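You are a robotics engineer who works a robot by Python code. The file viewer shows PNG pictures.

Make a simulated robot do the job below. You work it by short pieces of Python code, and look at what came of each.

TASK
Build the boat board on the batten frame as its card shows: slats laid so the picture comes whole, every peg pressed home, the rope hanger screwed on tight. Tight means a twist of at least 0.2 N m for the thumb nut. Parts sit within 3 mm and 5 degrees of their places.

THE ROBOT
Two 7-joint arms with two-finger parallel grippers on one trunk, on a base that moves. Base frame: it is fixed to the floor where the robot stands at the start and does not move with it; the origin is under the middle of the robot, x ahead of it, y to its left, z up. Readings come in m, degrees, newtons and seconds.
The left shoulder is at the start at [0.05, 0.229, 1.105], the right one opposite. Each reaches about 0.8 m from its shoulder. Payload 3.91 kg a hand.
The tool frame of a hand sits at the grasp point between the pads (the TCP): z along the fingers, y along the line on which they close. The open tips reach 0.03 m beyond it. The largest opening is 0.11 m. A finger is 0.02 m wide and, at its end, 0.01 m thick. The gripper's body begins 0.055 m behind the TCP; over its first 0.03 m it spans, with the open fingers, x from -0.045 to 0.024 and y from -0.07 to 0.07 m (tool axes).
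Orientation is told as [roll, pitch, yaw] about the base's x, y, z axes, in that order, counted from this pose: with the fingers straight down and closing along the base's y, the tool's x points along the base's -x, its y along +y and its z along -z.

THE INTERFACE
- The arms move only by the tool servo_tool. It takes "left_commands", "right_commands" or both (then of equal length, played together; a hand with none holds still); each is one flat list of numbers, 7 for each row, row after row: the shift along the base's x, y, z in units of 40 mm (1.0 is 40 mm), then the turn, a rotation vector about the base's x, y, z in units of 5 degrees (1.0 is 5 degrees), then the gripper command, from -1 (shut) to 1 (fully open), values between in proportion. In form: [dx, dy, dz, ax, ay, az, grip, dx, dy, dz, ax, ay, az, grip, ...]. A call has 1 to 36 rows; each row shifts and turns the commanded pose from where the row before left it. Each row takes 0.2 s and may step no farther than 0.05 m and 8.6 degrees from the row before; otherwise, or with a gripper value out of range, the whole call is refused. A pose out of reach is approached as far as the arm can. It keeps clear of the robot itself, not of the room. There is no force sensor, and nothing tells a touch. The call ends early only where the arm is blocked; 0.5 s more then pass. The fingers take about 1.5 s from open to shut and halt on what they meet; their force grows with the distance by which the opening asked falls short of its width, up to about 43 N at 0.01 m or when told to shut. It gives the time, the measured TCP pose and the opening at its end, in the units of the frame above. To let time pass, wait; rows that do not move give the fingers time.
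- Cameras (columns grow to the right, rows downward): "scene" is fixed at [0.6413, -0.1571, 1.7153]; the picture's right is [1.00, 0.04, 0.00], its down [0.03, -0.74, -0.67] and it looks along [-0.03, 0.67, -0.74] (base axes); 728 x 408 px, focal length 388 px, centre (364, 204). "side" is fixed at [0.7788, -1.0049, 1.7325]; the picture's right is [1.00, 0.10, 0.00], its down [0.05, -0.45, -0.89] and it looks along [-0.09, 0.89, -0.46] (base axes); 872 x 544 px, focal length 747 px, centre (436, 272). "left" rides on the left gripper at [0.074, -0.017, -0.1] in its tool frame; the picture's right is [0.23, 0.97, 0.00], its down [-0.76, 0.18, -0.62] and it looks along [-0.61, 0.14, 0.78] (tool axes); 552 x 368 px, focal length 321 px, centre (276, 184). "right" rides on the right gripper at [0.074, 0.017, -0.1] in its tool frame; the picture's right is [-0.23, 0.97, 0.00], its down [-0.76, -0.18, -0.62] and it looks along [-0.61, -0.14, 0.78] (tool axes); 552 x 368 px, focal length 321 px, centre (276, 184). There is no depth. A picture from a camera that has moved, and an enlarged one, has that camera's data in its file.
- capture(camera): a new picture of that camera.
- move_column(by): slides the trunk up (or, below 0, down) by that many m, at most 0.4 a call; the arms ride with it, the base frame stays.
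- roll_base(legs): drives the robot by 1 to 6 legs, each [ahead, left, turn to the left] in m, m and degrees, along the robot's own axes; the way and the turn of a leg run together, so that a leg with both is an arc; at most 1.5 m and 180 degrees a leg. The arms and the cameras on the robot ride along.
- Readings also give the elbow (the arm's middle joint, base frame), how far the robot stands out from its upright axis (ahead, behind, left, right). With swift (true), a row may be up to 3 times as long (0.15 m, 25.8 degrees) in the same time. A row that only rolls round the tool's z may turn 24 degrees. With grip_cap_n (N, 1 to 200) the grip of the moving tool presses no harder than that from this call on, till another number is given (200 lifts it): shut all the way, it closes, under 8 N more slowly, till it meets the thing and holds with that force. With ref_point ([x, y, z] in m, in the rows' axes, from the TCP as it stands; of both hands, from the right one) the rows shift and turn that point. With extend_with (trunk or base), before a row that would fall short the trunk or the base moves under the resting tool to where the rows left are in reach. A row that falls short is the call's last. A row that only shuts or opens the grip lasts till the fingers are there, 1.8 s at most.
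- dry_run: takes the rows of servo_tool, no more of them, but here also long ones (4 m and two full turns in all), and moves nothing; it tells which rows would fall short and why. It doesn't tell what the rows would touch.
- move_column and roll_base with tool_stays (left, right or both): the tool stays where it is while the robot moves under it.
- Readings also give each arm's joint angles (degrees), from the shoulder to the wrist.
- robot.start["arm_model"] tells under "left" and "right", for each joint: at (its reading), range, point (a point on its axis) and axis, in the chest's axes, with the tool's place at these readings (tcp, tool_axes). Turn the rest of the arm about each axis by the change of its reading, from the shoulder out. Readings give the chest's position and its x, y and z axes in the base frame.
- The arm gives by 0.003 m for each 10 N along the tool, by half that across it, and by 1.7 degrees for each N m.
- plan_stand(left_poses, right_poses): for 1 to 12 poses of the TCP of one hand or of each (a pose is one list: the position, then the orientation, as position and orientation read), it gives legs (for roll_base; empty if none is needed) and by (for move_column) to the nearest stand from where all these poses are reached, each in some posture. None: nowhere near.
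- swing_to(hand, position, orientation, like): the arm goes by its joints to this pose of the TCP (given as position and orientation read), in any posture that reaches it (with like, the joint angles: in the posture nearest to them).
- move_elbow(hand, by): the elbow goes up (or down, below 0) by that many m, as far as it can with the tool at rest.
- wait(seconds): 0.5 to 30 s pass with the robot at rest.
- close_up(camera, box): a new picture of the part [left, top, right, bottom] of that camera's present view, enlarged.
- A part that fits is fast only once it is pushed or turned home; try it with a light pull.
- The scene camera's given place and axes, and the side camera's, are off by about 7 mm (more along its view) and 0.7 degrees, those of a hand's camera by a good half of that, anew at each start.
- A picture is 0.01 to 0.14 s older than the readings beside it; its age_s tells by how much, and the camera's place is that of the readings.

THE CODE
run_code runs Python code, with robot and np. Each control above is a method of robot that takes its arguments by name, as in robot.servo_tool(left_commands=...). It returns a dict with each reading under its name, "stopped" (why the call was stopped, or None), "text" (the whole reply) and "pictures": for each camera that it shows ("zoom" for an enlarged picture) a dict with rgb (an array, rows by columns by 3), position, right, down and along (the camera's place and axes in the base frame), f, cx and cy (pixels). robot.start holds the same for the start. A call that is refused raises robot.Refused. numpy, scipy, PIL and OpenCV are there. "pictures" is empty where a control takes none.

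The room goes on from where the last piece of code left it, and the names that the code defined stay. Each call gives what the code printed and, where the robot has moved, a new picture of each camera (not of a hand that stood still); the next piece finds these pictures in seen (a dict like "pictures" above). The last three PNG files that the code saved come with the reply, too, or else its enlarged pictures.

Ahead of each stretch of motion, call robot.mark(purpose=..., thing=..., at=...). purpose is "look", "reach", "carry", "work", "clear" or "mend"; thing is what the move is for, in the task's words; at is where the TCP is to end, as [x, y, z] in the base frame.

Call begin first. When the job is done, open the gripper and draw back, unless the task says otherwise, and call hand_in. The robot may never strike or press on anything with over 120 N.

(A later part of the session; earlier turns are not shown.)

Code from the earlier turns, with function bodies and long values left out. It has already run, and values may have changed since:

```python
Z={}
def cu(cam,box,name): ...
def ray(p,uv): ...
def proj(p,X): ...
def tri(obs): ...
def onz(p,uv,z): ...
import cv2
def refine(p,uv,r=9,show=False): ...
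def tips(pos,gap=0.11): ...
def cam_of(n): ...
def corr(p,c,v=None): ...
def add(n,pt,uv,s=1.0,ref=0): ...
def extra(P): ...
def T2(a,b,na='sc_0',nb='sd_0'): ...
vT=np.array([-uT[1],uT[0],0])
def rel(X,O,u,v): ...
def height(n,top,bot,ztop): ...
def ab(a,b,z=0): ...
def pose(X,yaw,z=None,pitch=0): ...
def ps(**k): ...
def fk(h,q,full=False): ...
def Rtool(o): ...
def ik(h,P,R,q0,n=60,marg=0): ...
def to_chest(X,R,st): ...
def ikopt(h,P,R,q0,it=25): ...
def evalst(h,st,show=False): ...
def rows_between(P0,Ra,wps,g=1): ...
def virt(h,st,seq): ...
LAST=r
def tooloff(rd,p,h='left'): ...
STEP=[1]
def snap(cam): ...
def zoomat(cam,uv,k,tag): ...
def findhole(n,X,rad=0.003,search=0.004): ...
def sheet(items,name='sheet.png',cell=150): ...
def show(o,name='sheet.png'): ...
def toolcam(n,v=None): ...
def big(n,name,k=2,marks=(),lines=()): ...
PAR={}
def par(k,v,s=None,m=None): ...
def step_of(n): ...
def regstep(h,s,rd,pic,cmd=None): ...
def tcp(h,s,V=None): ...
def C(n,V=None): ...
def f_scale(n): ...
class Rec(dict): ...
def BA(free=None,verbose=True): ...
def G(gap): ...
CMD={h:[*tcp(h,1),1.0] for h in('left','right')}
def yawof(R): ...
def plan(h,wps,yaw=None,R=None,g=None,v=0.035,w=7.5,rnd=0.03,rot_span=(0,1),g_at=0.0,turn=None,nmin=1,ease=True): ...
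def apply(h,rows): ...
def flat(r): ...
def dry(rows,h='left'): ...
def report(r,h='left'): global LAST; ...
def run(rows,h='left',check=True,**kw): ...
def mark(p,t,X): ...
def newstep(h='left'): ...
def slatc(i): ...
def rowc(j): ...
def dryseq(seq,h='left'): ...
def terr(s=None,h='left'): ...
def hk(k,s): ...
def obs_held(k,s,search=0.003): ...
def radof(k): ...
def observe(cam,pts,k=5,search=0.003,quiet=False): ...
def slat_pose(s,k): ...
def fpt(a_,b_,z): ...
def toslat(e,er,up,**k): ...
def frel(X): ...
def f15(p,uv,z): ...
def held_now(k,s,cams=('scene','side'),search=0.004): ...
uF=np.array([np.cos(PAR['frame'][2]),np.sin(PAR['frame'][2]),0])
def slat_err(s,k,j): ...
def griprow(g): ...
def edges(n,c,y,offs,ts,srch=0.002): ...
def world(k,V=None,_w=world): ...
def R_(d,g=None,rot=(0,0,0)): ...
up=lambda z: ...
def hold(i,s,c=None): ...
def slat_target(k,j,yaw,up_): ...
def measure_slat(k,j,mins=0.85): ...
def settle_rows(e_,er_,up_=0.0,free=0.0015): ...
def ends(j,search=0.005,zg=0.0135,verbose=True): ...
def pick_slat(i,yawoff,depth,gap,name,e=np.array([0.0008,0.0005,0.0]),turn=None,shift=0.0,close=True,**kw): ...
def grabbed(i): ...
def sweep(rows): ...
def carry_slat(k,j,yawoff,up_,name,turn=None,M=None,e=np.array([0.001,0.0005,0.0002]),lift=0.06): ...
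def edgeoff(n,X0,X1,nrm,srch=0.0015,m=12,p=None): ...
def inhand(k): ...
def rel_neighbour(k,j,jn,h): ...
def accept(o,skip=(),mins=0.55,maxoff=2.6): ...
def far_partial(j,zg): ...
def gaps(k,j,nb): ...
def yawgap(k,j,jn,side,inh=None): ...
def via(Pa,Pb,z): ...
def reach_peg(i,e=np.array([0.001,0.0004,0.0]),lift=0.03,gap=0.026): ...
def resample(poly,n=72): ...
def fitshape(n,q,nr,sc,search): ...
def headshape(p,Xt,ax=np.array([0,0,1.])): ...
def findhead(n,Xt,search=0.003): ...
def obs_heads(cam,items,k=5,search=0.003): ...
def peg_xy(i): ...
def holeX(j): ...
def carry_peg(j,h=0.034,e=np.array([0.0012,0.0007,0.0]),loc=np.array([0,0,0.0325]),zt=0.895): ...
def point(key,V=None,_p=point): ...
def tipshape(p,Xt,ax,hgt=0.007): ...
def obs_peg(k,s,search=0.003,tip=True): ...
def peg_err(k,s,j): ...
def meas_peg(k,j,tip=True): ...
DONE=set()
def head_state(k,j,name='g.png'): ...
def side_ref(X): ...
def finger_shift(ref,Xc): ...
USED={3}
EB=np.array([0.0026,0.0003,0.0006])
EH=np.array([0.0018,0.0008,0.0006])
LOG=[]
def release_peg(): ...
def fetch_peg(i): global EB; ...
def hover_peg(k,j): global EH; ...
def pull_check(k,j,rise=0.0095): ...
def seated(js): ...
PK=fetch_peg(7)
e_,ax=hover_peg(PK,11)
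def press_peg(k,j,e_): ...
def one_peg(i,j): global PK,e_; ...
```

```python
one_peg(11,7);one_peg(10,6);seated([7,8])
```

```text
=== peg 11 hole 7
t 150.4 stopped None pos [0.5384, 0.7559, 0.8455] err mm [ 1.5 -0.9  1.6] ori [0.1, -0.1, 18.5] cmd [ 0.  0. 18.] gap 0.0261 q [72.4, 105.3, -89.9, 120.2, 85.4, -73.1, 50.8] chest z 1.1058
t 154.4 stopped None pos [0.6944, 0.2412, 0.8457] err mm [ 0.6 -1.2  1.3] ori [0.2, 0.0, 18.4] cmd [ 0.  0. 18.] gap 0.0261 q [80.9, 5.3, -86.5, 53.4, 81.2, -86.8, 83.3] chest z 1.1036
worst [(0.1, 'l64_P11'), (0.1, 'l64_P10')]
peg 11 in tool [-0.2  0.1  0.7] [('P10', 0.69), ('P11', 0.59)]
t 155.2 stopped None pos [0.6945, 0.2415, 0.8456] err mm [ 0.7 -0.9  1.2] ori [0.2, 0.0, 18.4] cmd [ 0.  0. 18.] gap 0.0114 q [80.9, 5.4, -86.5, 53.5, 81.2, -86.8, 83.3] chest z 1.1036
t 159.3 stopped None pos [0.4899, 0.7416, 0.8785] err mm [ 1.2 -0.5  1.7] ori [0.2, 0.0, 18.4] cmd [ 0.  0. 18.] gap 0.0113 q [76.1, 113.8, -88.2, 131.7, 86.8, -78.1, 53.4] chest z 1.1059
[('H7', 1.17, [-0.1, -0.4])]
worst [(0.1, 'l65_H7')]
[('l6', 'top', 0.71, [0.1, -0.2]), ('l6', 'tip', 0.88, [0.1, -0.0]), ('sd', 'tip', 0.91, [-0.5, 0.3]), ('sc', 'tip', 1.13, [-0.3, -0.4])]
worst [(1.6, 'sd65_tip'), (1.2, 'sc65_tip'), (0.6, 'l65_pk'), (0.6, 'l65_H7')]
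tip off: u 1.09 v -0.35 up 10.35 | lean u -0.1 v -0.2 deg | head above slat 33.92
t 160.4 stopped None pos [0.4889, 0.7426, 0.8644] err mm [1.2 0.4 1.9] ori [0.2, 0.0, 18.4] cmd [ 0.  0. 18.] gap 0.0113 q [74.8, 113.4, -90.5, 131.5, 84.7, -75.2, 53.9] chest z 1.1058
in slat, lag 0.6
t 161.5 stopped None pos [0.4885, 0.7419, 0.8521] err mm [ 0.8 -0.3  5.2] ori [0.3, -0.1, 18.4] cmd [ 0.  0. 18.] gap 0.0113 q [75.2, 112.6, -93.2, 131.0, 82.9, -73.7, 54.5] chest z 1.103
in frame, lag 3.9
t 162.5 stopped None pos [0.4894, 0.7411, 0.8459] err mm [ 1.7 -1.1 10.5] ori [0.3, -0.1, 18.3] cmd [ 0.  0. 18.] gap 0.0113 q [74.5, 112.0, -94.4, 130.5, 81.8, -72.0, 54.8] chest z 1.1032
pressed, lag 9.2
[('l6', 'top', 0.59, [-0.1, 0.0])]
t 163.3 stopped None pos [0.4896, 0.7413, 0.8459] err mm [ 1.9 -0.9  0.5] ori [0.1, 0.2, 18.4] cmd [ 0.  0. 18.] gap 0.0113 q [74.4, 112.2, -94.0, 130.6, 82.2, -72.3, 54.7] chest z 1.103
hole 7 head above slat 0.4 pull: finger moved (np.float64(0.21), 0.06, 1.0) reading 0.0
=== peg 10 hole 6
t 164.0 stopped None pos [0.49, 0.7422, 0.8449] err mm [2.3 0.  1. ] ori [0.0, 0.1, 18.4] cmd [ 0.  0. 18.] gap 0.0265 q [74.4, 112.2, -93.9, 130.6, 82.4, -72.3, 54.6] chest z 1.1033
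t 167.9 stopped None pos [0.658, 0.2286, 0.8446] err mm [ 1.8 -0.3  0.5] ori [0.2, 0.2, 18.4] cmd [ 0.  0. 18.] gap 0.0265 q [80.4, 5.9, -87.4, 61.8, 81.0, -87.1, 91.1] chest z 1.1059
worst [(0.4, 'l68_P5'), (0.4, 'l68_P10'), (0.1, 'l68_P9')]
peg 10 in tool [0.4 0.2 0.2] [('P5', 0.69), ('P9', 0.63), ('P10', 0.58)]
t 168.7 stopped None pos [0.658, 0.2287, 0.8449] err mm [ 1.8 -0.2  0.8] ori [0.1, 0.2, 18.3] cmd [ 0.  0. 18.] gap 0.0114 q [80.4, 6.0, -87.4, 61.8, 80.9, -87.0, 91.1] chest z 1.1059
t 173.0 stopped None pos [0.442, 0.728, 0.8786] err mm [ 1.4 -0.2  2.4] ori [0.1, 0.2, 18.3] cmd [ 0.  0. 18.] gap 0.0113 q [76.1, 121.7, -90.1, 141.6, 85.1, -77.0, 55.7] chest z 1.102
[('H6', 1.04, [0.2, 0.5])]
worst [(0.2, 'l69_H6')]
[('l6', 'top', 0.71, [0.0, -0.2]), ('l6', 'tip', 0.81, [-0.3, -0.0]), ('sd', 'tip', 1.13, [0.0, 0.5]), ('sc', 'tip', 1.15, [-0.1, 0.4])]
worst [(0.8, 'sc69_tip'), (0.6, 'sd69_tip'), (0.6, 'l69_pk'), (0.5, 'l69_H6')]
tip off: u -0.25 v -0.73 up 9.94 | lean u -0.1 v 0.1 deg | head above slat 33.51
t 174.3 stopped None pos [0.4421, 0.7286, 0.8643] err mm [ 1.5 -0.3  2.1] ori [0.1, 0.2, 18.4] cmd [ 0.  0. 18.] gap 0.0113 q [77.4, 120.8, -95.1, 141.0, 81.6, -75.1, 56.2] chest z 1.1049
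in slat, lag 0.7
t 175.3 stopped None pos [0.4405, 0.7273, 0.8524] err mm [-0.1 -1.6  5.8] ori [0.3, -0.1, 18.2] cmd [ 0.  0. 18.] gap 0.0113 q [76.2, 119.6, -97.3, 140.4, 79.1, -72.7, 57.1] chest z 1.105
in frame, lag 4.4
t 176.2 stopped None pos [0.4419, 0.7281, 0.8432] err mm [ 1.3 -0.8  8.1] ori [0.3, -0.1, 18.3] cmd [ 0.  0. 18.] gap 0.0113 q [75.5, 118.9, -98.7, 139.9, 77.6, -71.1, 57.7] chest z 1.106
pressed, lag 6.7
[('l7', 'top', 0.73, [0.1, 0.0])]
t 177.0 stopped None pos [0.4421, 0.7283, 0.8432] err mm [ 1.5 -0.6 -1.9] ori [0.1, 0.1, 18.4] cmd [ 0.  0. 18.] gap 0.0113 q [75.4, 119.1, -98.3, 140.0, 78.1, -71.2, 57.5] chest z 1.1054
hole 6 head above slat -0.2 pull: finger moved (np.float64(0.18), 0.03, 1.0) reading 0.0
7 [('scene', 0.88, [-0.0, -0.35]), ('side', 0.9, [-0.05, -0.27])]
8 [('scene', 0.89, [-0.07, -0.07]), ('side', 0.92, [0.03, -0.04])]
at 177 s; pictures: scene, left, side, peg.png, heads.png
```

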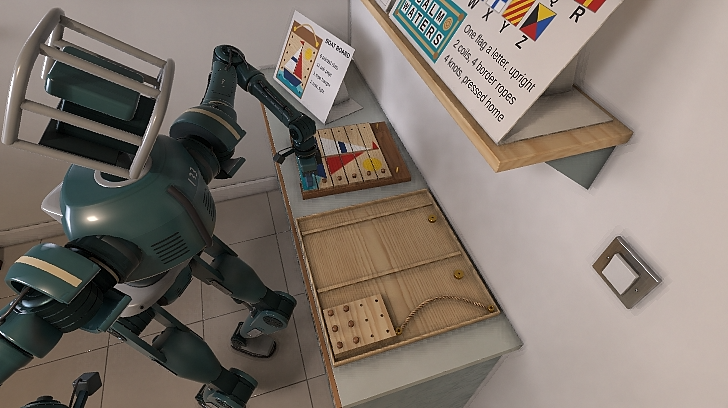

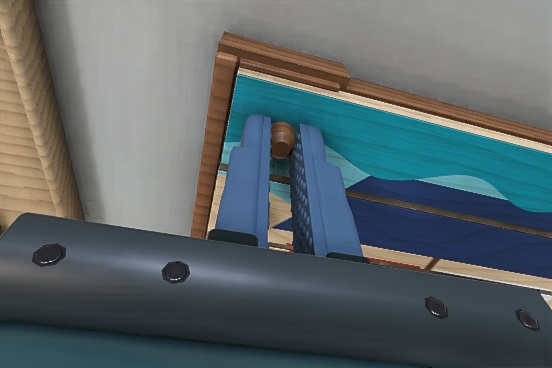

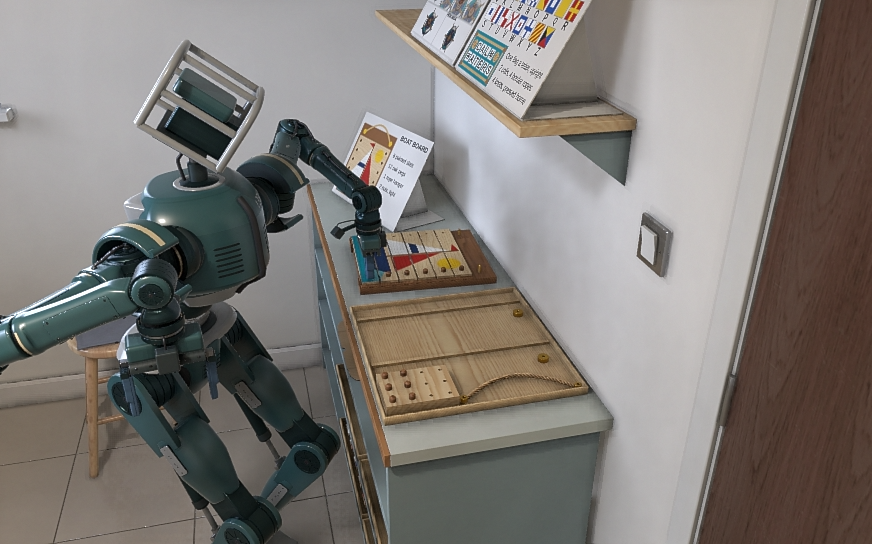

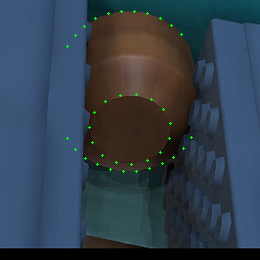

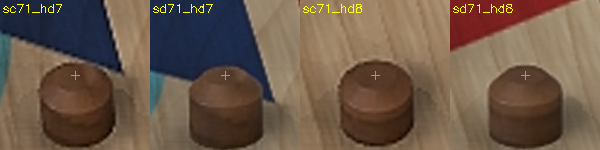

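```python
one_peg(1,5);seated([6])
```

```text
=== peg 1 hole 5
t 177.7 stopped None pos [0.4413, 0.7287, 0.8448] err mm [ 0.7 -0.2  1.2] ori [0.1, 0.1, 18.4] cmd [ 0.  0. 18.] gap 0.0263 q [75.4, 119.2, -98.1, 140.0, 78.3, -71.3, 57.4] chest z 1.1059
t 181.3 stopped None pos [0.5903, 0.2941, 0.8452] err mm [ 0.6 -0.2  1.2] ori [0.1, 0.1, 18.4] cmd [ 0.  0. 18.] gap 0.0263 q [80.1, 21.6, -89.6, 92.4, 80.8, -87.2, 106.2] chest z 1.1055
worst [(0.4, 'l72_P0'), (0.3, 'l72_P5'), (0.2, 'l72_P1'), (0.1, 'l72_P4')]
peg 1 in tool [-0.4 -0.1  0.8] [('P0', 0.64), ('P1', 0.61), ('P4', 0.71), ('P5', 0.67)]
t 182.1 stopped None pos [0.5904, 0.2943, 0.8452] err mm [ 0.7 -0.   1.2] ori [0.1, 0.1, 18.4] cmd [ 0.  0. 18.] gap 0.0113 q [80.1, 21.7, -89.6, 92.5, 80.8, -87.2, 106.2] chest z 1.1055
t 187.4 stopped None pos [0.61, 1.0398, 0.879] err mm [1.5 0.7 2.3] ori [0.1, 0.1, 18.4] cmd [ 0.  0. 18.] gap 0.0114 q [75.1, 90.6, -84.5, 45.0, 96.6, -83.6, -10.8] chest z 1.1039
[('H5', 1.24, [0.3, -0.1])]
worst [(0.1, 'l73_H5')]
[('l7', 'top', 0.64, [0.0, -0.0]), ('l7', 'tip', 0.8, [0.1, 0.1]), ('sd', 'tip', 1.08, [-0.2, -0.4]), ('sc', 'tip', 1.09, [-0.2, -0.2])]
worst [(0.4, 'sd73_tip'), (0.4, 'l73_pk'), (0.3, 'sc73_tip'), (0.3, 'l73_H5')]
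tip off: u 0.78 v 1.37 up 12.03 | lean u -0.1 v -0.3 deg | head above slat 35.59
t 188.4 stopped None pos [0.6096, 1.0376, 0.8627] err mm [ 1.5 -0.1  2. ] ori [0.1, 0.1, 18.4] cmd [ 0.  0. 18.] gap 0.0114 q [72.8, 90.3, -86.4, 45.2, 99.7, -80.5, -10.7] chest z 1.1039
in slat, lag -1.0
t 189.6 stopped None pos [0.6097, 1.0394, 0.8521] err mm [1.6 1.7 7. ] ori [0.1, -0.2, 18.4] cmd [ 0.  0. 18.] gap 0.0114 q [70.9, 89.7, -87.7, 44.3, 102.0, -78.2, -11.3] chest z 1.1034
in frame, lag 4.0
t 190.5 stopped None pos [0.609, 1.0389, 0.8442] err mm [ 0.9  1.2 10.6] ori [0.2, -0.3, 18.5] cmd [ 0.  0. 18.] gap 0.0114 q [69.6, 89.1, -88.5, 43.4, 103.8, -76.6, -11.9] chest z 1.1042
pressed, lag 7.6
[('l7', 'top', 0.62, [-0.2, -0.0])]
t 191.3 stopped None pos [0.6092, 1.0389, 0.8441] err mm [1.1 1.2 0.5] ori [0.2, 0.2, 18.3] cmd [ 0.  0. 18.] gap 0.0115 q [69.9, 89.4, -88.0, 44.2, 102.8, -77.4, -11.4] chest z 1.1025
hole 5 head above slat 0.4 pull: finger moved (np.float64(0.09), -0.2, 1.0) reading -0.1
6 [('scene', 0.95, [-0.2, -0.11]), ('side', 0.93, [-0.35, -0.14])]
at 191 s; pictures: scene, left, side, peg.png, heads.png
```

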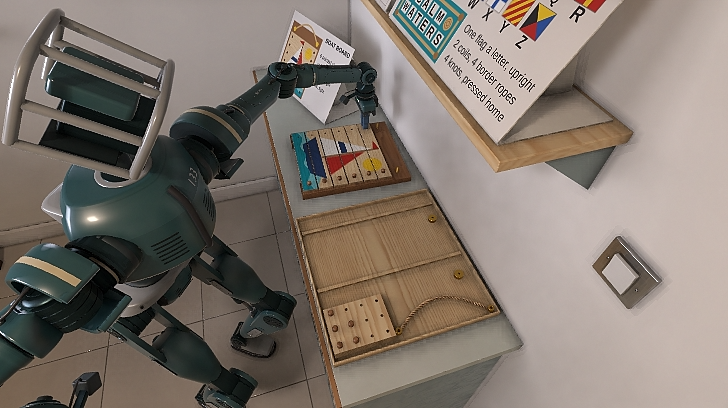

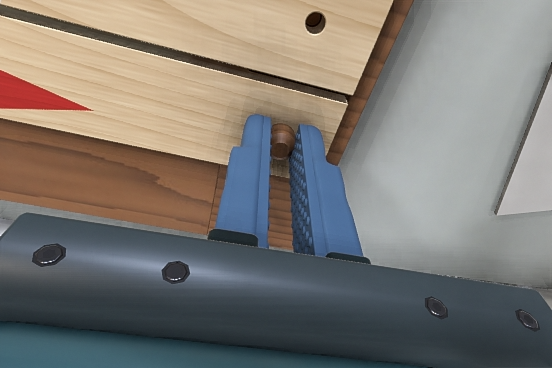

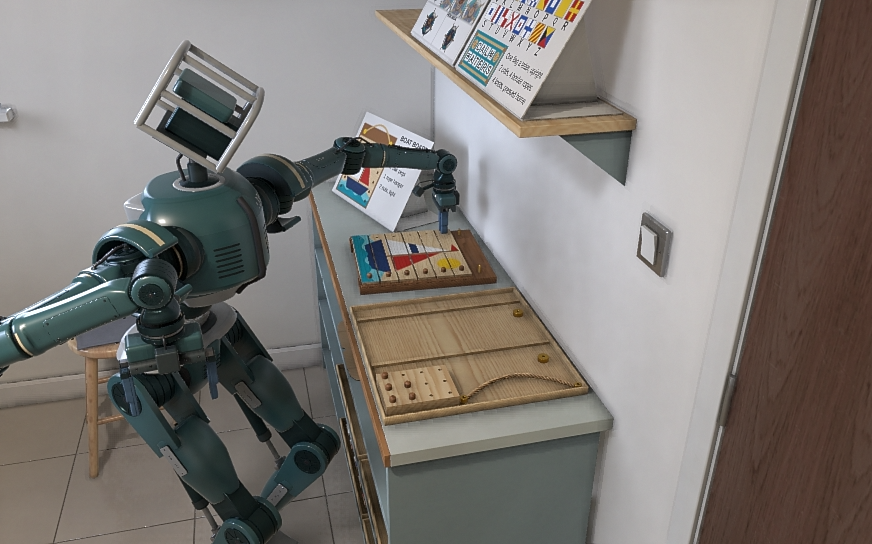

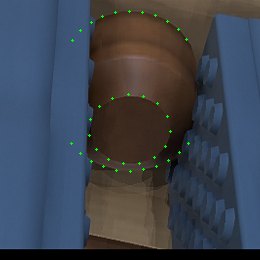

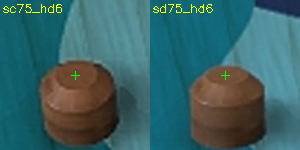

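```python
one_peg(5,4);one_peg(9,3);one_peg(0,2);seated([3,4,5])
```

```text
=== peg 5 hole 4
t 191.9 stopped None pos [0.6093, 1.0367, 0.8451] err mm [ 1.2 -1.   3. ] ori [0.1, 0.1, 18.3] cmd [ 0.  0. 18.] gap 0.0261 q [69.8, 89.4, -88.0, 44.4, 102.9, -77.4, -11.3] chest z 1.1028
t 197.2 stopped None pos [0.6051, 0.2537, 0.8459] err mm [ 0.9 -1.2  2.2] ori [-0.1, 0.2, 18.4] cmd [ 0.  0. 18.] gap 0.0261 q [79.6, 14.1, -88.4, 81.7, 80.2, -87.5, 102.8] chest z 1.1058
worst [(0.5, 'l76_P9'), (0.4, 'l76_P4'), (0.4, 'l76_P0'), (0.3, 'l76_P8')]
peg 5 in tool [0.4 0.1 1. ] [('P0', 0.7), ('P4', 0.69), ('P5', 0.62), ('P8', 0.72), ('P9', 0.69)]
t 197.9 stopped None pos [0.6052, 0.254, 0.8459] err mm [ 1.  -0.9  2.2] ori [-0.1, 0.2, 18.4] cmd [ 0.  0. 18.] gap 0.0113 q [79.6, 14.2, -88.4, 81.8, 80.2, -87.5, 102.9] chest z 1.1058
t 203.0 stopped None pos [0.5613, 1.0273, 0.8787] err mm [0.3 2.7 2.6] ori [-0.1, 0.2, 18.4] cmd [ 0.  0. 18.] gap 0.0112 q [80.3, 102.8, -91.8, 63.5, 97.1, -81.0, -4.7] chest z 1.1063
[('H4', 1.14, [0.7, -0.4]), ('H3', 1.02, [0.5, -0.5])]
worst [(1.1, 'l77_H4'), (0.8, 'l77_H3')]
[('l7', 'top', 0.72, [-0.0, -0.3]), ('l7', 'tip', 0.73, [0.0, -0.1]), ('sd', 'tip', 1.1, [-0.4, -0.3]), ('sc', 'tip', 1.14, [-0.3, -0.5])]
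worst [(1.0, 'l77_H4'), (0.8, 'l77_H3'), (0.6, 'sc77_tip'), (0.3, 'sd77_tip')]
tip off: u -0.47 v 1.73 up 10.75 | lean u -0.0 v 0.0 deg | head above slat 34.32
t 204.2 stopped None pos [0.5641, 1.0233, 0.8648] err mm [2.2 0.1 3.4] ori [-0.1, 0.2, 18.4] cmd [ 0.  0. 18.] gap 0.0112 q [79.6, 102.0, -94.2, 63.2, 98.7, -78.2, -4.7] chest z 1.1063
in slat, lag 0.8
t 205.3 stopped None pos [0.5629, 1.0246, 0.8519] err mm [1.  1.4 6.1] ori [-0.1, -0.2, 18.3] cmd [ 0.  0. 18.] gap 0.0112 q [78.8, 101.4, -96.5, 62.6, 100.4, -75.5, -5.1] chest z 1.106
in frame, lag 3.5
t 206.4 stopped None pos [0.5618, 1.0245, 0.844] err mm [-0.1  1.3  9.7] ori [-0.1, -0.4, 18.4] cmd [ 0.  0. 18.] gap 0.0112 q [78.3, 100.9, -98.0, 61.9, 101.7, -73.8, -5.5] chest z 1.1062
pressed, lag 7.1
[('l7', 'top', 0.55, [-0.1, 0.1])]
t 207.1 stopped None pos [0.562, 1.0247, 0.844] err mm [ 0.1  1.5 -0.3] ori [-0.3, 0.3, 18.3] cmd [ 0.  0. 18.] gap 0.0112 q [78.2, 101.0, -97.3, 62.1, 101.2, -74.7, -5.4] chest z 1.1053
hole 4 head above slat 0.1 pull: finger moved (np.float64(0.08), -0.04, 1.0) reading 0.0
=== peg 9 hole 3
t 207.8 stopped None pos [0.5641, 1.0251, 0.8462] err mm [2.2 1.9 3.4] ori [-0.3, 0.3, 18.2] cmd [ 0.  0. 18.] gap 0.0261 q [78.2, 100.7, -97.2, 61.7, 101.3, -74.9, -5.6] chest z 1.1056
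t 213.3 stopped None pos [0.621, 0.2171, 0.8461] err mm [2.8 1.8 2.8] ori [0.0, 0.2, 18.2] cmd [ 0.  0. 18.] gap 0.0261 q [81.0, 6.2, -89.3, 69.6, 81.8, -86.6, 98.7] chest z 1.1059
worst [(0.2, 'l80_P8'), (0.2, 'l80_P4'), (0.0, 'l80_P9')]
peg 9 in tool [ 0.8 -1.5  0.8] [('P4', 0.65), ('P8', 0.62), ('P9', 0.58)]
t 214.1 stopped None pos [0.6198, 0.2148, 0.8457] err mm [1.9 0.9 3.1] ori [-0.1, 0.2, 18.2] cmd [ 0.  0. 18.] gap 0.0114 q [81.0, 5.9, -89.2, 69.2, 81.8, -86.6, 98.6] chest z 1.1059
t 219.6 stopped None pos [0.5146, 1.0101, 0.8768] err mm [1.5 0.8 1.8] ori [-0.1, 0.2, 18.2] cmd [ 0.  0. 18.] gap 0.0115 q [81.0, 112.7, -93.2, 77.4, 96.0, -79.7, -0.9] chest z 1.1059
[('H3', 1.12, [-0.1, -0.3])]
worst [(0.1, 'l81_H3')]
[('l8', 'top', 0.71, [0.0, -1.0]), ('l8', 'tip', 0.81, [0.3, -0.5]), ('sd', 'tip', 1.14, [-0.1, 1.2]), ('sc', 'tip', 1.16, [-0.1, 0.8])]
worst [(0.8, 'l81_pk'), (0.5, 'sd81_tip'), (0.2, 'sc81_tip'), (0.2, 'l81_H3')]
tip off: u 0.85 v -0.21 up 8.41 | lean u -0.5 v -0.3 deg | head above slat 31.97
t 220.7 stopped None pos [0.5149, 1.0103, 0.8651] err mm [2.6 1.  2.5] ori [-0.1, 0.2, 18.2] cmd [ 0.  0. 18.] gap 0.0115 q [81.0, 112.4, -95.5, 77.2, 96.6, -77.5, -1.1] chest z 1.1059
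in slat, lag 1.0
t 221.8 stopped None pos [0.5149, 1.0104, 0.8524] err mm [2.6 1.1 5.4] ori [-0.2, 0.1, 18.2] cmd [ 0.  0. 18.] gap 0.0115 q [80.9, 111.8, -97.9, 76.7, 97.4, -75.0, -1.3] chest z 1.1048
in frame, lag 3.9
t 222.9 stopped None pos [0.5133, 1.0114, 0.8446] err mm [1.  2.1 9.1] ori [-0.1, -0.2, 18.3] cmd [ 0.  0. 18.] gap 0.0115 q [80.8, 111.3, -99.4, 76.1, 97.9, -73.4, -1.5] chest z 1.1048
pressed, lag 7.6
[('l8', 'top', 0.58, [-0.1, -0.0])]
t 223.7 stopped None pos [0.5136, 1.0115, 0.8446] err mm [ 1.3  2.2 -0.9] ori [0.1, 0.3, 18.2] cmd [ 0.  0. 18.] gap 0.0115 q [80.6, 111.6, -98.8, 76.6, 97.7, -73.9, -1.2] chest z 1.1046
hole 3 head above slat -0.2 pull: finger moved (np.float64(0.21), 0.03, 1.0) reading 0.0
=== peg 0 hole 2
t 224.5 stopped None pos [0.5154, 1.0104, 0.8465] err mm [3.1 1.1 2.5] ori [0.1, 0.2, 18.2] cmd [ 0.  0. 18.] gap 0.0263 q [80.5, 111.5, -98.6, 76.5, 97.7, -74.0, -1.3] chest z 1.105
t 229.5 stopped None pos [0.5539, 0.2809, 0.8464] err mm [2.1 1.1 3.5] ori [0.1, 0.2, 18.2] cmd [ 0.  0. 18.] gap 0.0263 q [79.9, 19.7, -90.2, 97.4, 80.3, -87.6, 113.0] chest z 1.1031
worst [(0.2, 'l84_P0'), (0.1, 'l84_P4')]
peg 0 in tool [ 0.7 -0.8  0.6] [('P0', 0.59), ('P4', 0.7)]
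t 230.3 stopped None pos [0.5538, 0.2809, 0.8464] err mm [2.  1.1 3.5] ori [0.1, 0.2, 18.2] cmd [ 0.  0. 18.] gap 0.0114 q [79.9, 19.7, -90.2, 97.5, 80.2, -87.6, 113.1] chest z 1.1031
t 235.3 stopped None pos [0.4655, 0.997, 0.8794] err mm [0.4 1.8 3.5] ori [0.1, 0.2, 18.2] cmd [ 0.  0. 18.] gap 0.0113 q [84.3, 122.2, -95.2, 88.2, 93.4, -80.2, 0.6] chest z 1.1053
[('H2', 1.2, [0.1, -0.1])]
worst [(0.0, 'l85_H2')]
[('l8', 'top', 0.69, [-0.1, 0.1]), ('l8', 'tip', 0.79, [-0.3, 0.3]), ('sd', 'tip', 1.05, [0.5, 0.5]), ('sc', 'tip', 1.15, [0.5, 0.2])]
worst [(0.4, 'l85_pk'), (0.3, 'sd85_tip'), (0.3, 'sc85_tip'), (0.0, 'l85_H2')]
tip off: u 0.41 v 1.08 up 10.82 | lean u -0.2 v 0.1 deg | head above slat 34.38
t 236.5 stopped None pos [0.466, 0.9965, 0.8634] err mm [1.  2.3 2.3] ori [0.1, 0.3, 18.2] cmd [ 0.  0. 18.] gap 0.0113 q [84.6, 121.8, -98.0, 88.2, 93.3, -77.6, 0.9] chest z 1.1052
in slat, lag -0.6
t 237.7 stopped None pos [0.4662, 0.996, 0.8513] err mm [1.2 1.8 5.8] ori [0.0, 0.0, 18.3] cmd [ 0.  0. 18.] gap 0.0113 q [84.8, 121.2, -100.4, 87.6, 93.4, -75.4, 0.8] chest z 1.1054
in frame, lag 2.9
t 238.7 stopped None pos [0.4676, 0.9959, 0.8438] err mm [2.6 1.7 9.8] ori [0.2, -0.2, 18.4] cmd [ 0.  0. 18.] gap 0.0113 q [85.0, 120.9, -101.9, 87.3, 93.3, -73.8, 0.9] chest z 1.1058
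pressed, lag 6.9
[('l8', 'top', 0.57, [0.0, 0.2])]
t 239.6 stopped None pos [0.4678, 0.9961, 0.8438] err mm [ 2.8  1.9 -0.2] ori [0.2, 0.0, 18.3] cmd [ 0.  0. 18.] gap 0.0113 q [84.6, 121.0, -101.4, 87.7, 93.4, -74.2, 0.9] chest z 1.1068
hole 2 head above slat -0.7 pull: finger moved (np.float64(0.1), 0.02, 1.0) reading 0.0
3 [('scene', 0.83, [0.02, -0.08]), ('side', 0.88, [-0.02, 0.06])]
4 [('scene', 0.85, [0.14, -0.16]), ('side', 0.84, [0.15, -0.09])]
5 [('scene', 0.82, [0.06, -0.14]), ('side', 0.87, [0.08, 0.0])]
at 240 s; pictures: scene, left, side, peg.png, heads.png
```

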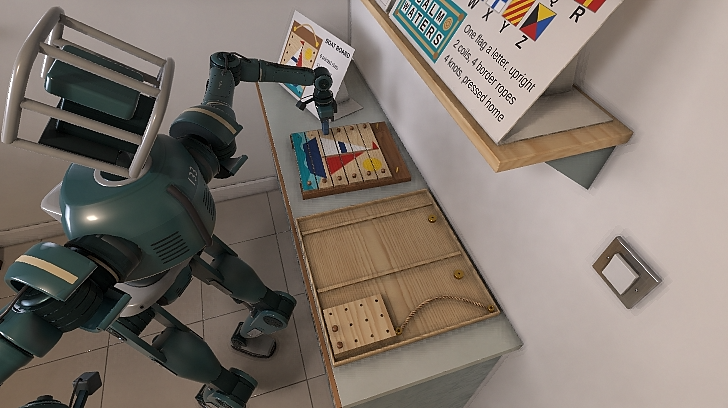

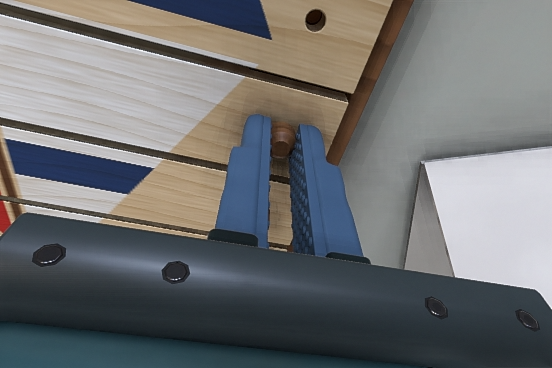

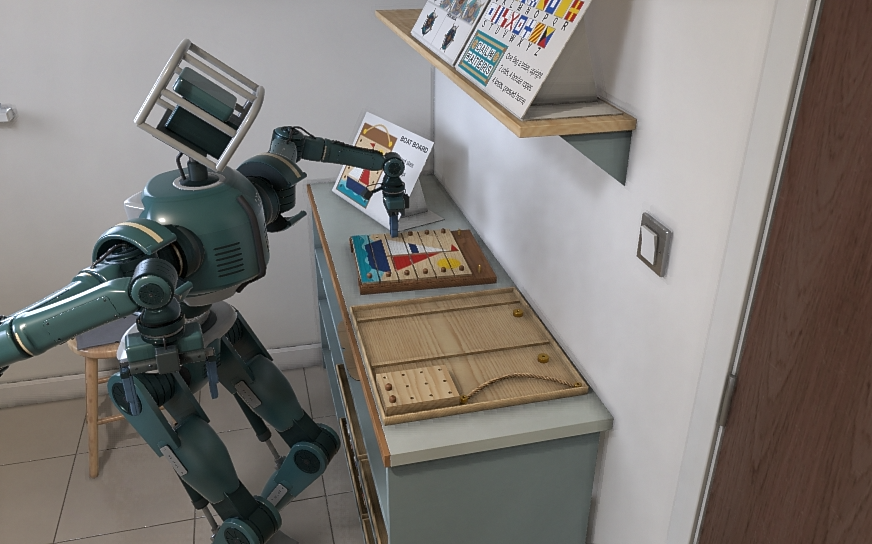

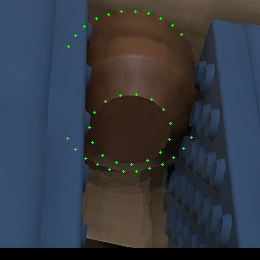

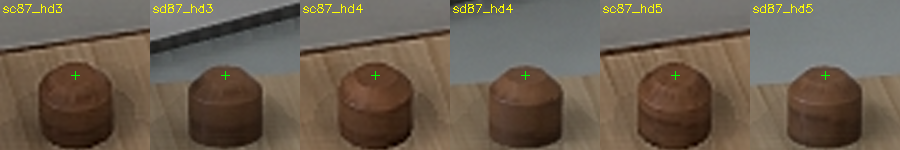

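```python
one_peg(4,1);one_peg(8,0);seated([1,2])
```

```text
=== peg 4 hole 1
t 240.4 stopped None pos [0.467, 0.9953, 0.8445] err mm [2.  1.1 2. ] ori [0.2, 0.0, 18.3] cmd [ 0.  0. 18.] gap 0.0264 q [84.6, 121.1, -101.3, 87.8, 93.4, -74.2, 1.0] chest z 1.1063
t 245.7 stopped None pos [0.568, 0.2409, 0.8446] err mm [2.2 1.1 2. ] ori [0.2, 0.0, 18.3] cmd [ 0.  0. 18.] gap 0.0264 q [80.9, 12.1, -91.2, 86.5, 81.4, -86.6, 109.9] chest z 1.1044
worst [(0.2, 'l88_P8'), (0.2, 'l88_P4')]
peg 4 in tool [ 0.2 -0.1 -0.4] [('P4', 0.58), ('P8', 0.67)]
t 246.4 stopped None pos [0.568, 0.241, 0.8446] err mm [2.2 1.2 2. ] ori [0.2, 0.0, 18.3] cmd [ 0.  0. 18.] gap 0.0113 q [82.3, 12.1, -92.4, 86.7, 82.8, -85.6, 110.1] chest z 1.1018
t 251.5 stopped None pos [0.417, 0.9823, 0.8758] err mm [0.2 2.  1.4] ori [0.2, 0.0, 18.3] cmd [ 0.  0. 18.] gap 0.0112 q [86.1, 131.8, -96.2, 97.9, 91.2, -80.7, 0.9] chest z 1.1037
[('H1', 1.12, [-0.1, 0.3]), ('H0', 1.07, [0.1, -0.1])]
worst [(0.6, 'l89_H1'), (0.5, 'l89_H0')]
[('l8', 'top', 0.68, [0.0, 0.4]), ('l8', 'tip', 0.81, [-0.1, 0.4]), ('sd', 'tip', 1.17, [-0.4, -1.5]), ('sc', 'tip', 1.25, [-0.6, -1.4])]
worst [(1.1, 'l89_H1'), (1.1, 'l89_H0'), (0.5, 'sc89_tip'), (0.5, 'l89_pk')]
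tip off: u -0.93 v 0.34 up 10.58 | lean u -0.2 v -0.1 deg | head above slat 34.15
t 252.8 stopped None pos [0.4204, 0.9814, 0.8617] err mm [2.7 1.1 1.9] ori [0.2, 0.0, 18.3] cmd [ 0.  0. 18.] gap 0.0112 q [86.5, 131.1, -98.8, 97.3, 90.7, -78.5, 1.0] chest z 1.1037
in slat, lag 0.2
t 253.8 stopped None pos [0.4184, 0.9812, 0.8519] err mm [0.7 0.9 7.7] ori [0.3, 0.0, 18.2] cmd [ 0.  0. 18.] gap 0.0112 q [86.9, 130.6, -101.2, 96.9, 90.1, -76.4, 1.1] chest z 1.1041
in frame, lag 6.0
Traceback (most recent call last):
  File "code88", line 2, in <module>
    one_peg(4,1);one_peg(8,0);seated([1,2])
    ~~~~~~~^^^^^
  File "code84", line 14, in one_peg
    print('=== peg',i,'hole',j);release_peg();PK=fetch_peg(i);e_,ax=hover_peg(PK,j);press_peg(PK,j,e_)
                                                                                    ~~~~~~~~~^^^^^^^^^
  File "code84", line 9, in press_peg
    assert lag()<0.0058,'stuck on the frame'
           ^^^^^^^^^^^^
AssertionError: stuck on the frame
at 254 s; pictures: scene, left, side, peg.png
```

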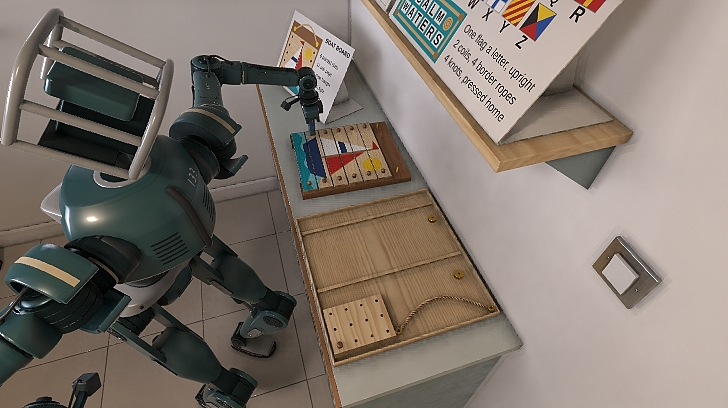

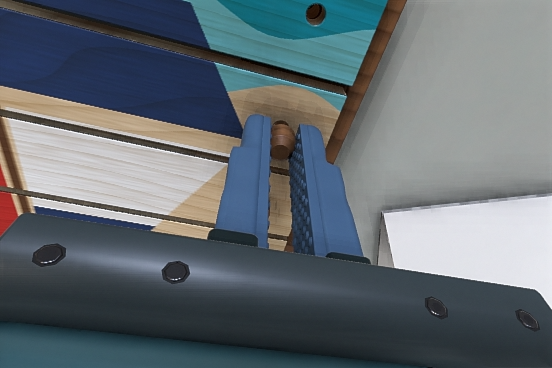

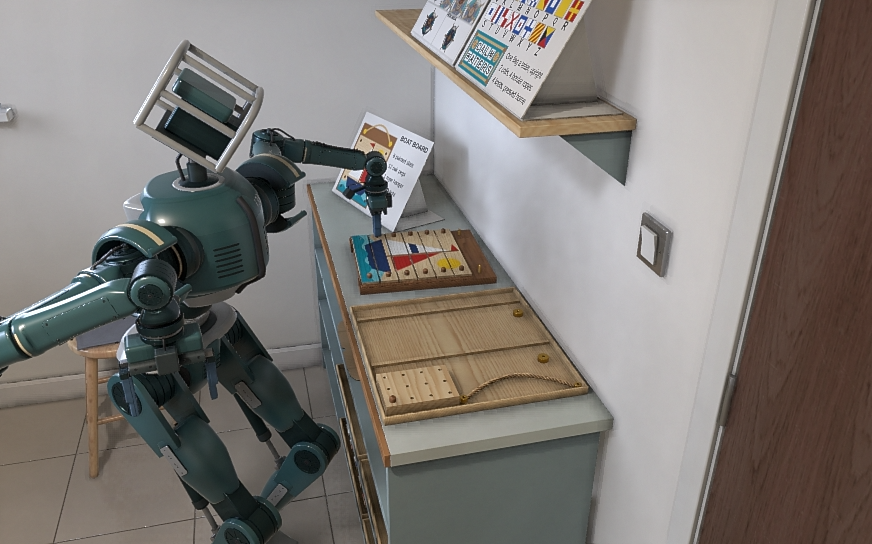

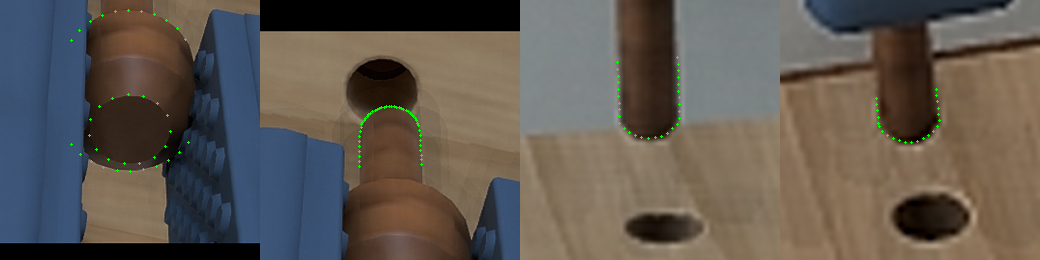

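```python
s=newstep();o=observe('left',['H0']);accept(o,mins=0.8)
o=obs_peg(PK,s,tip=False);BA(free=[f'tp_left{s}'],verbose=0);print(terr());peg_err(PK,s,1)
# finger height from the side camera against the hover picture
p0=C('sd89_tip');P0_,R0_=tcp('left',89);Xc=P0_+R0_@np.array([0,-0.018,0.008]);uv0=proj(p0,Xc);a=np.asarray(Z['sd89_tip']['rgb']).astype(np.float32).sum(2)
n=zoomat('side',proj(C(snap('side')),point(('peg',89,PK,'tip'))),6,'cmp');b=np.asarray(Z[n]['rgb']).astype(np.float32).sum(2);p1=C(n);sc=p0['f']/((Xc-p0['position'])@p0['along'])
u,v=int(uv0[0]),int(uv0[1]);w=int(0.009*sc);h=int(0.008*sc);r=cv2.matchTemplate(b[v-h-10:v+h+110,u-w-15:u+w+15],a[v-h:v+h,u-w:u+w],cv2.TM_CCOEFF_NORMED);iy,ix=np.unravel_index(r.argmax(),r.shape)
dy=iy-10-(p1['cy']-p0['cy']);print('came down mm',dy/-(proj(p0,Xc+up(0.001))-uv0)[1],r.max(),'from tip 10.58 above the slat')
big(zoomat('left',(283,125),6,'pg'),'g.png',1.5)
```

```text
left H0 [313.  18.] score 1.30 off mm [ 1.1 -1.2]
[('l9', 'top', 0.59, [-0.3, 0.1])]
worst [(0.2, 'l90_H0')]
(array([0.003 , 0.001 , 0.0074]), array([0.2932, 0.1109, 0.1643]))
tip off: u 0.78 v -0.46 up -13.86 | lean u -0.3 v -0.2 deg | head above slat 9.70
came down mm 26.431914915942293 0.9772794 from tip 10.58 above the slat
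at 254 s; pictures: peg.png, g.png
```

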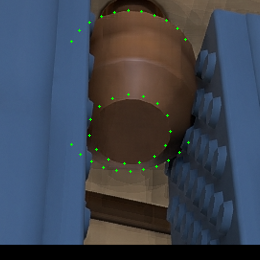

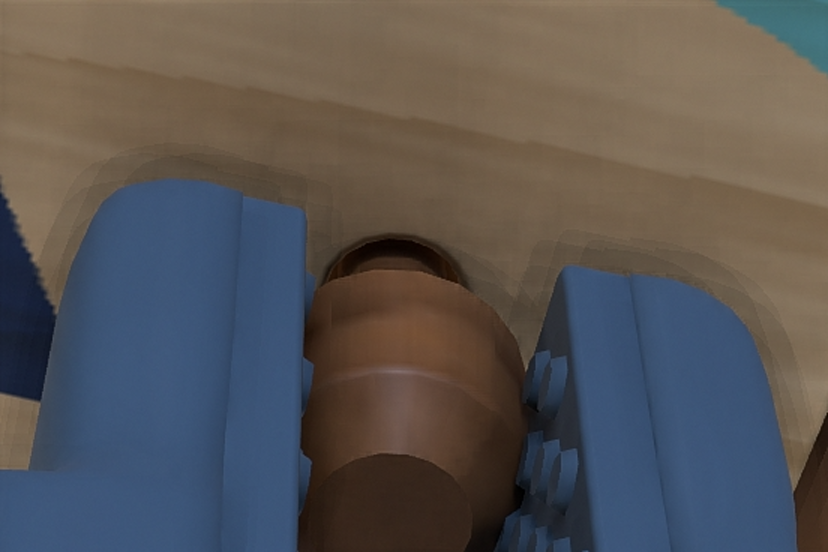

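```python
mark('work','oak peg (press home)',holeX(1)+up(0.0325))
run(np.array([R_(up(-0.0115/4)-0.00015*uF)]*4),check=False);pull_check(PK,1,0.0100)
def press_peg(k,j,e_):
    s=STEP[0];ez=terr(s)[0][2];lag=lambda:LAST['left_position'][2]-CMD['left'][0][2]-ez
    assert np.linalg.norm(e_[:2])<0.0035
    mark('work','oak peg (press home)',holeX(j)+up(0.0325))
    run(np.array([R_(-0.8*e_*[1,1,0]+up(-0.003)),R_(up(-(e_[2]-0.0055))),R_(up(-0.003)),R_(up(-0.0035))]),check=False);print('in slat, lag %.1f'%(lag()*1e3))
    assert lag()<0.0028,'stuck on the slat'
    run(np.array([R_(up(-0.0156/4))]*4),check=False);print('in frame, lag %.1f'%(lag()*1e3))
    assert lag()<0.0065,'stuck on the frame'
    run(np.array([R_(up(-0.0115/4))]*4),check=False);print('pressed, lag %.1f'%(lag()*1e3))
    return pull_check(k,j,0.0100)
one_peg(8,0);seated([1,2])
```

```text
t 254.9 stopped None pos [0.42, 0.9808, 0.843] err mm [ 2.9  0.7 10.3] ori [0.4, -0.2, 18.2] cmd [ 0.  0. 18.] gap 0.0112 q [87.2, 130.3, -102.8, 96.6, 89.7, -74.9, 1.3] chest z 1.1055
[('l9', 'top', 0.52, [-0.1, 0.1])]
t 255.6 stopped None pos [0.42, 0.9812, 0.843] err mm [2.9 1.1 0.3] ori [-0.1, 0.1, 18.1] cmd [ 0.  0. 18.] gap 0.0112 q [87.0, 130.5, -102.3, 96.7, 90.3, -75.3, 0.9] chest z 1.1044
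hole 1 head above slat 1.7 pull: finger moved (np.float64(-0.04), 0.17, 1.0) reading 0.0
=== peg 8 hole 0
t 256.2 stopped None pos [0.4183, 0.9824, 0.8445] err mm [1.2 2.3 3.3] ori [-0.1, 0.1, 18.2] cmd [ 0.  0. 18.] gap 0.0264 q [86.9, 130.4, -102.2, 96.5, 90.4, -75.4, 0.8] chest z 1.1048
t 261.6 stopped None pos [0.5813, 0.2021, 0.8453] err mm [1.3 1.8 2.4] ori [0.0, 0.1, 18.1] cmd [ 0.  0. 18.] gap 0.0264 q [82.5, 4.4, -93.0, 74.8, 83.8, -84.6, 105.8] chest z 1.1067
worst [(0.0, 'l93_P8')]
peg 8 in tool [ 0.  -1.  -0.5] [('P8', 0.57)]
t 262.5 stopped None pos [0.5821, 0.2014, 0.8452] err mm [1.9 2.  1.9] ori [0.0, 0.1, 18.1] cmd [ 0.  0. 18.] gap 0.0113 q [82.6, 4.3, -92.9, 74.4, 83.9, -84.7, 105.6] chest z 1.1067
t 267.9 stopped None pos [0.3704, 0.9677, 0.8777] err mm [1.4 1.7 2.6] ori [0.0, 0.1, 18.1] cmd [ 0.  0. 18.] gap 0.0112 q [89.0, 141.1, -97.1, 105.1, 88.7, -82.4, -0.9] chest z 1.1071
[('H0', 1.11, [-0.3, -0.4])]
worst [(0.1, 'l94_H0')]
[('l9', 'top', 0.69, [0.1, -1.2]), ('l9', 'tip', 0.97, [-0.2, -0.8]), ('sd', 'tip', 1.12, [-0.8, 1.3]), ('sc', 'tip', 1.11, [-1.0, 1.2])]
worst [(1.7, 'sc94_tip'), (1.2, 'sd94_tip'), (1.2, 'l94_H0'), (1.0, 'l94_pk')]
tip off: u -0.36 v 0.29 up 10.06 | lean u -0.4 v 0.2 deg | head above slat 33.62
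t 268.9 stopped None pos [0.3696, 0.9679, 0.8639] err mm [0.3 2.  2.9] ori [0.0, 0.1, 18.1] cmd [ 0.  0. 18.] gap 0.0112 q [89.6, 140.7, -99.7, 104.9, 87.8, -80.5, -0.7] chest z 1.107
in slat, lag 0.1
t 270.1 stopped None pos [0.3697, 0.9677, 0.8513] err mm [0.4 1.8 5.9] ori [0.2, 0.0, 18.2] cmd [ 0.  0. 18.] gap 0.0112 q [90.4, 140.5, -101.4, 104.5, 86.8, -79.4, -0.7] chest z 1.1042
in frame, lag 3.1
t 271.3 stopped None pos [0.3696, 0.9673, 0.8442] err mm [ 0.3  1.4 10.3] ori [0.2, -0.3, 18.1] cmd [ 0.  0. 18.] gap 0.0112 q [90.8, 140.3, -102.9, 104.2, 86.2, -78.0, -0.7] chest z 1.1043
pressed, lag 7.5
[('l9', 'top', 0.78, [0.1, 0.0])]
t 272.1 stopped None pos [0.3698, 0.9676, 0.8442] err mm [0.5 1.7 0.3] ori [-0.1, 0.1, 18.0] cmd [ 0.  0. 18.] gap 0.0112 q [90.4, 140.3, -102.5, 104.3, 86.6, -78.3, -0.6] chest z 1.1033
hole 0 head above slat 0.6 pull: finger moved (np.float64(0.14), 0.06, 0.99) reading 0.0
1 [('scene', 0.84, [0.28, -0.31]), ('side', 0.9, [0.27, -0.2])]
2 [('scene', 0.76, [0.0, -0.1]), ('side', 0.73, [-0.03, -0.03])]
at 272 s; pictures: scene, left, side, peg.png, heads.png
```

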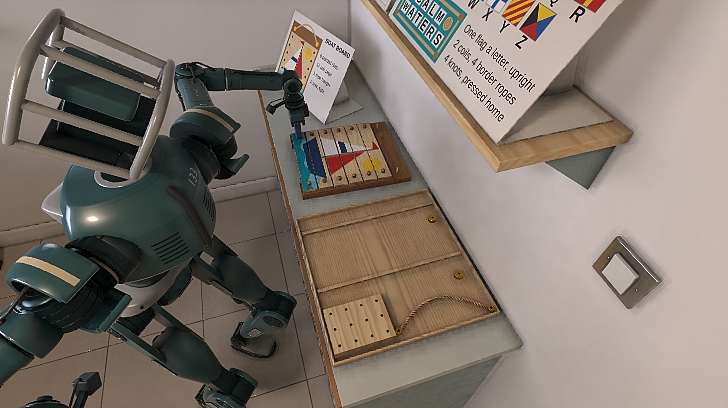

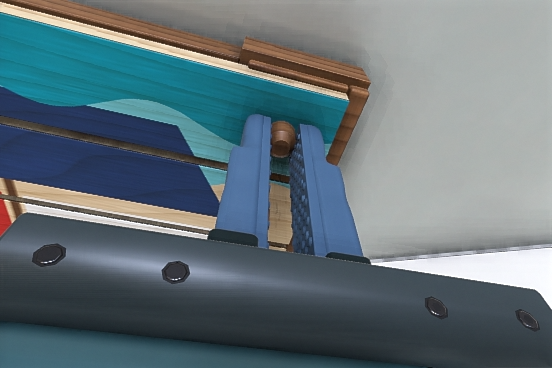

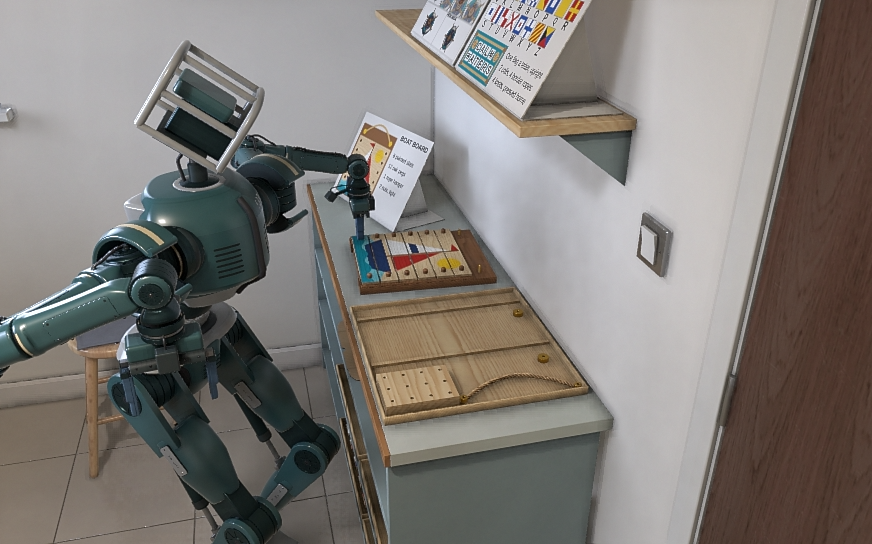

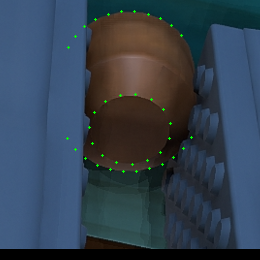

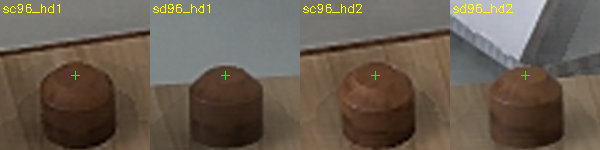

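```python
E0,E1=world('E0'),world('E1');print(E0,E1,np.linalg.norm(E1-E0),np.degrees(np.arctan2(*(E1-E0)[[1,0]])))
Mid=(E0+E1)/2+0.035*vT
for cam,k,nm in(('scene',5.5,'g.png'),('side',5.5,'g2.png')):
    a=zoomat(cam,proj(C(snap(cam)),Mid),k,'rope');big(a,nm,1.5)
RS,RD=f'sc{STEP[0]}_rope',f'sd{STEP[0]}_rope'
a=zoomat('side',proj(C(snap('side')),world('F13')),14,'st');big(a,'g3.png',1.3,[proj(C(a),world(k)) for k in('F13','F15')])
```

```text
[0.7237 0.2512 0.7962] [0.9629 0.3228 0.7962] 0.24967440663291376 16.655525756236376
at 272 s; pictures: g.png, g2.png, g3.png
```

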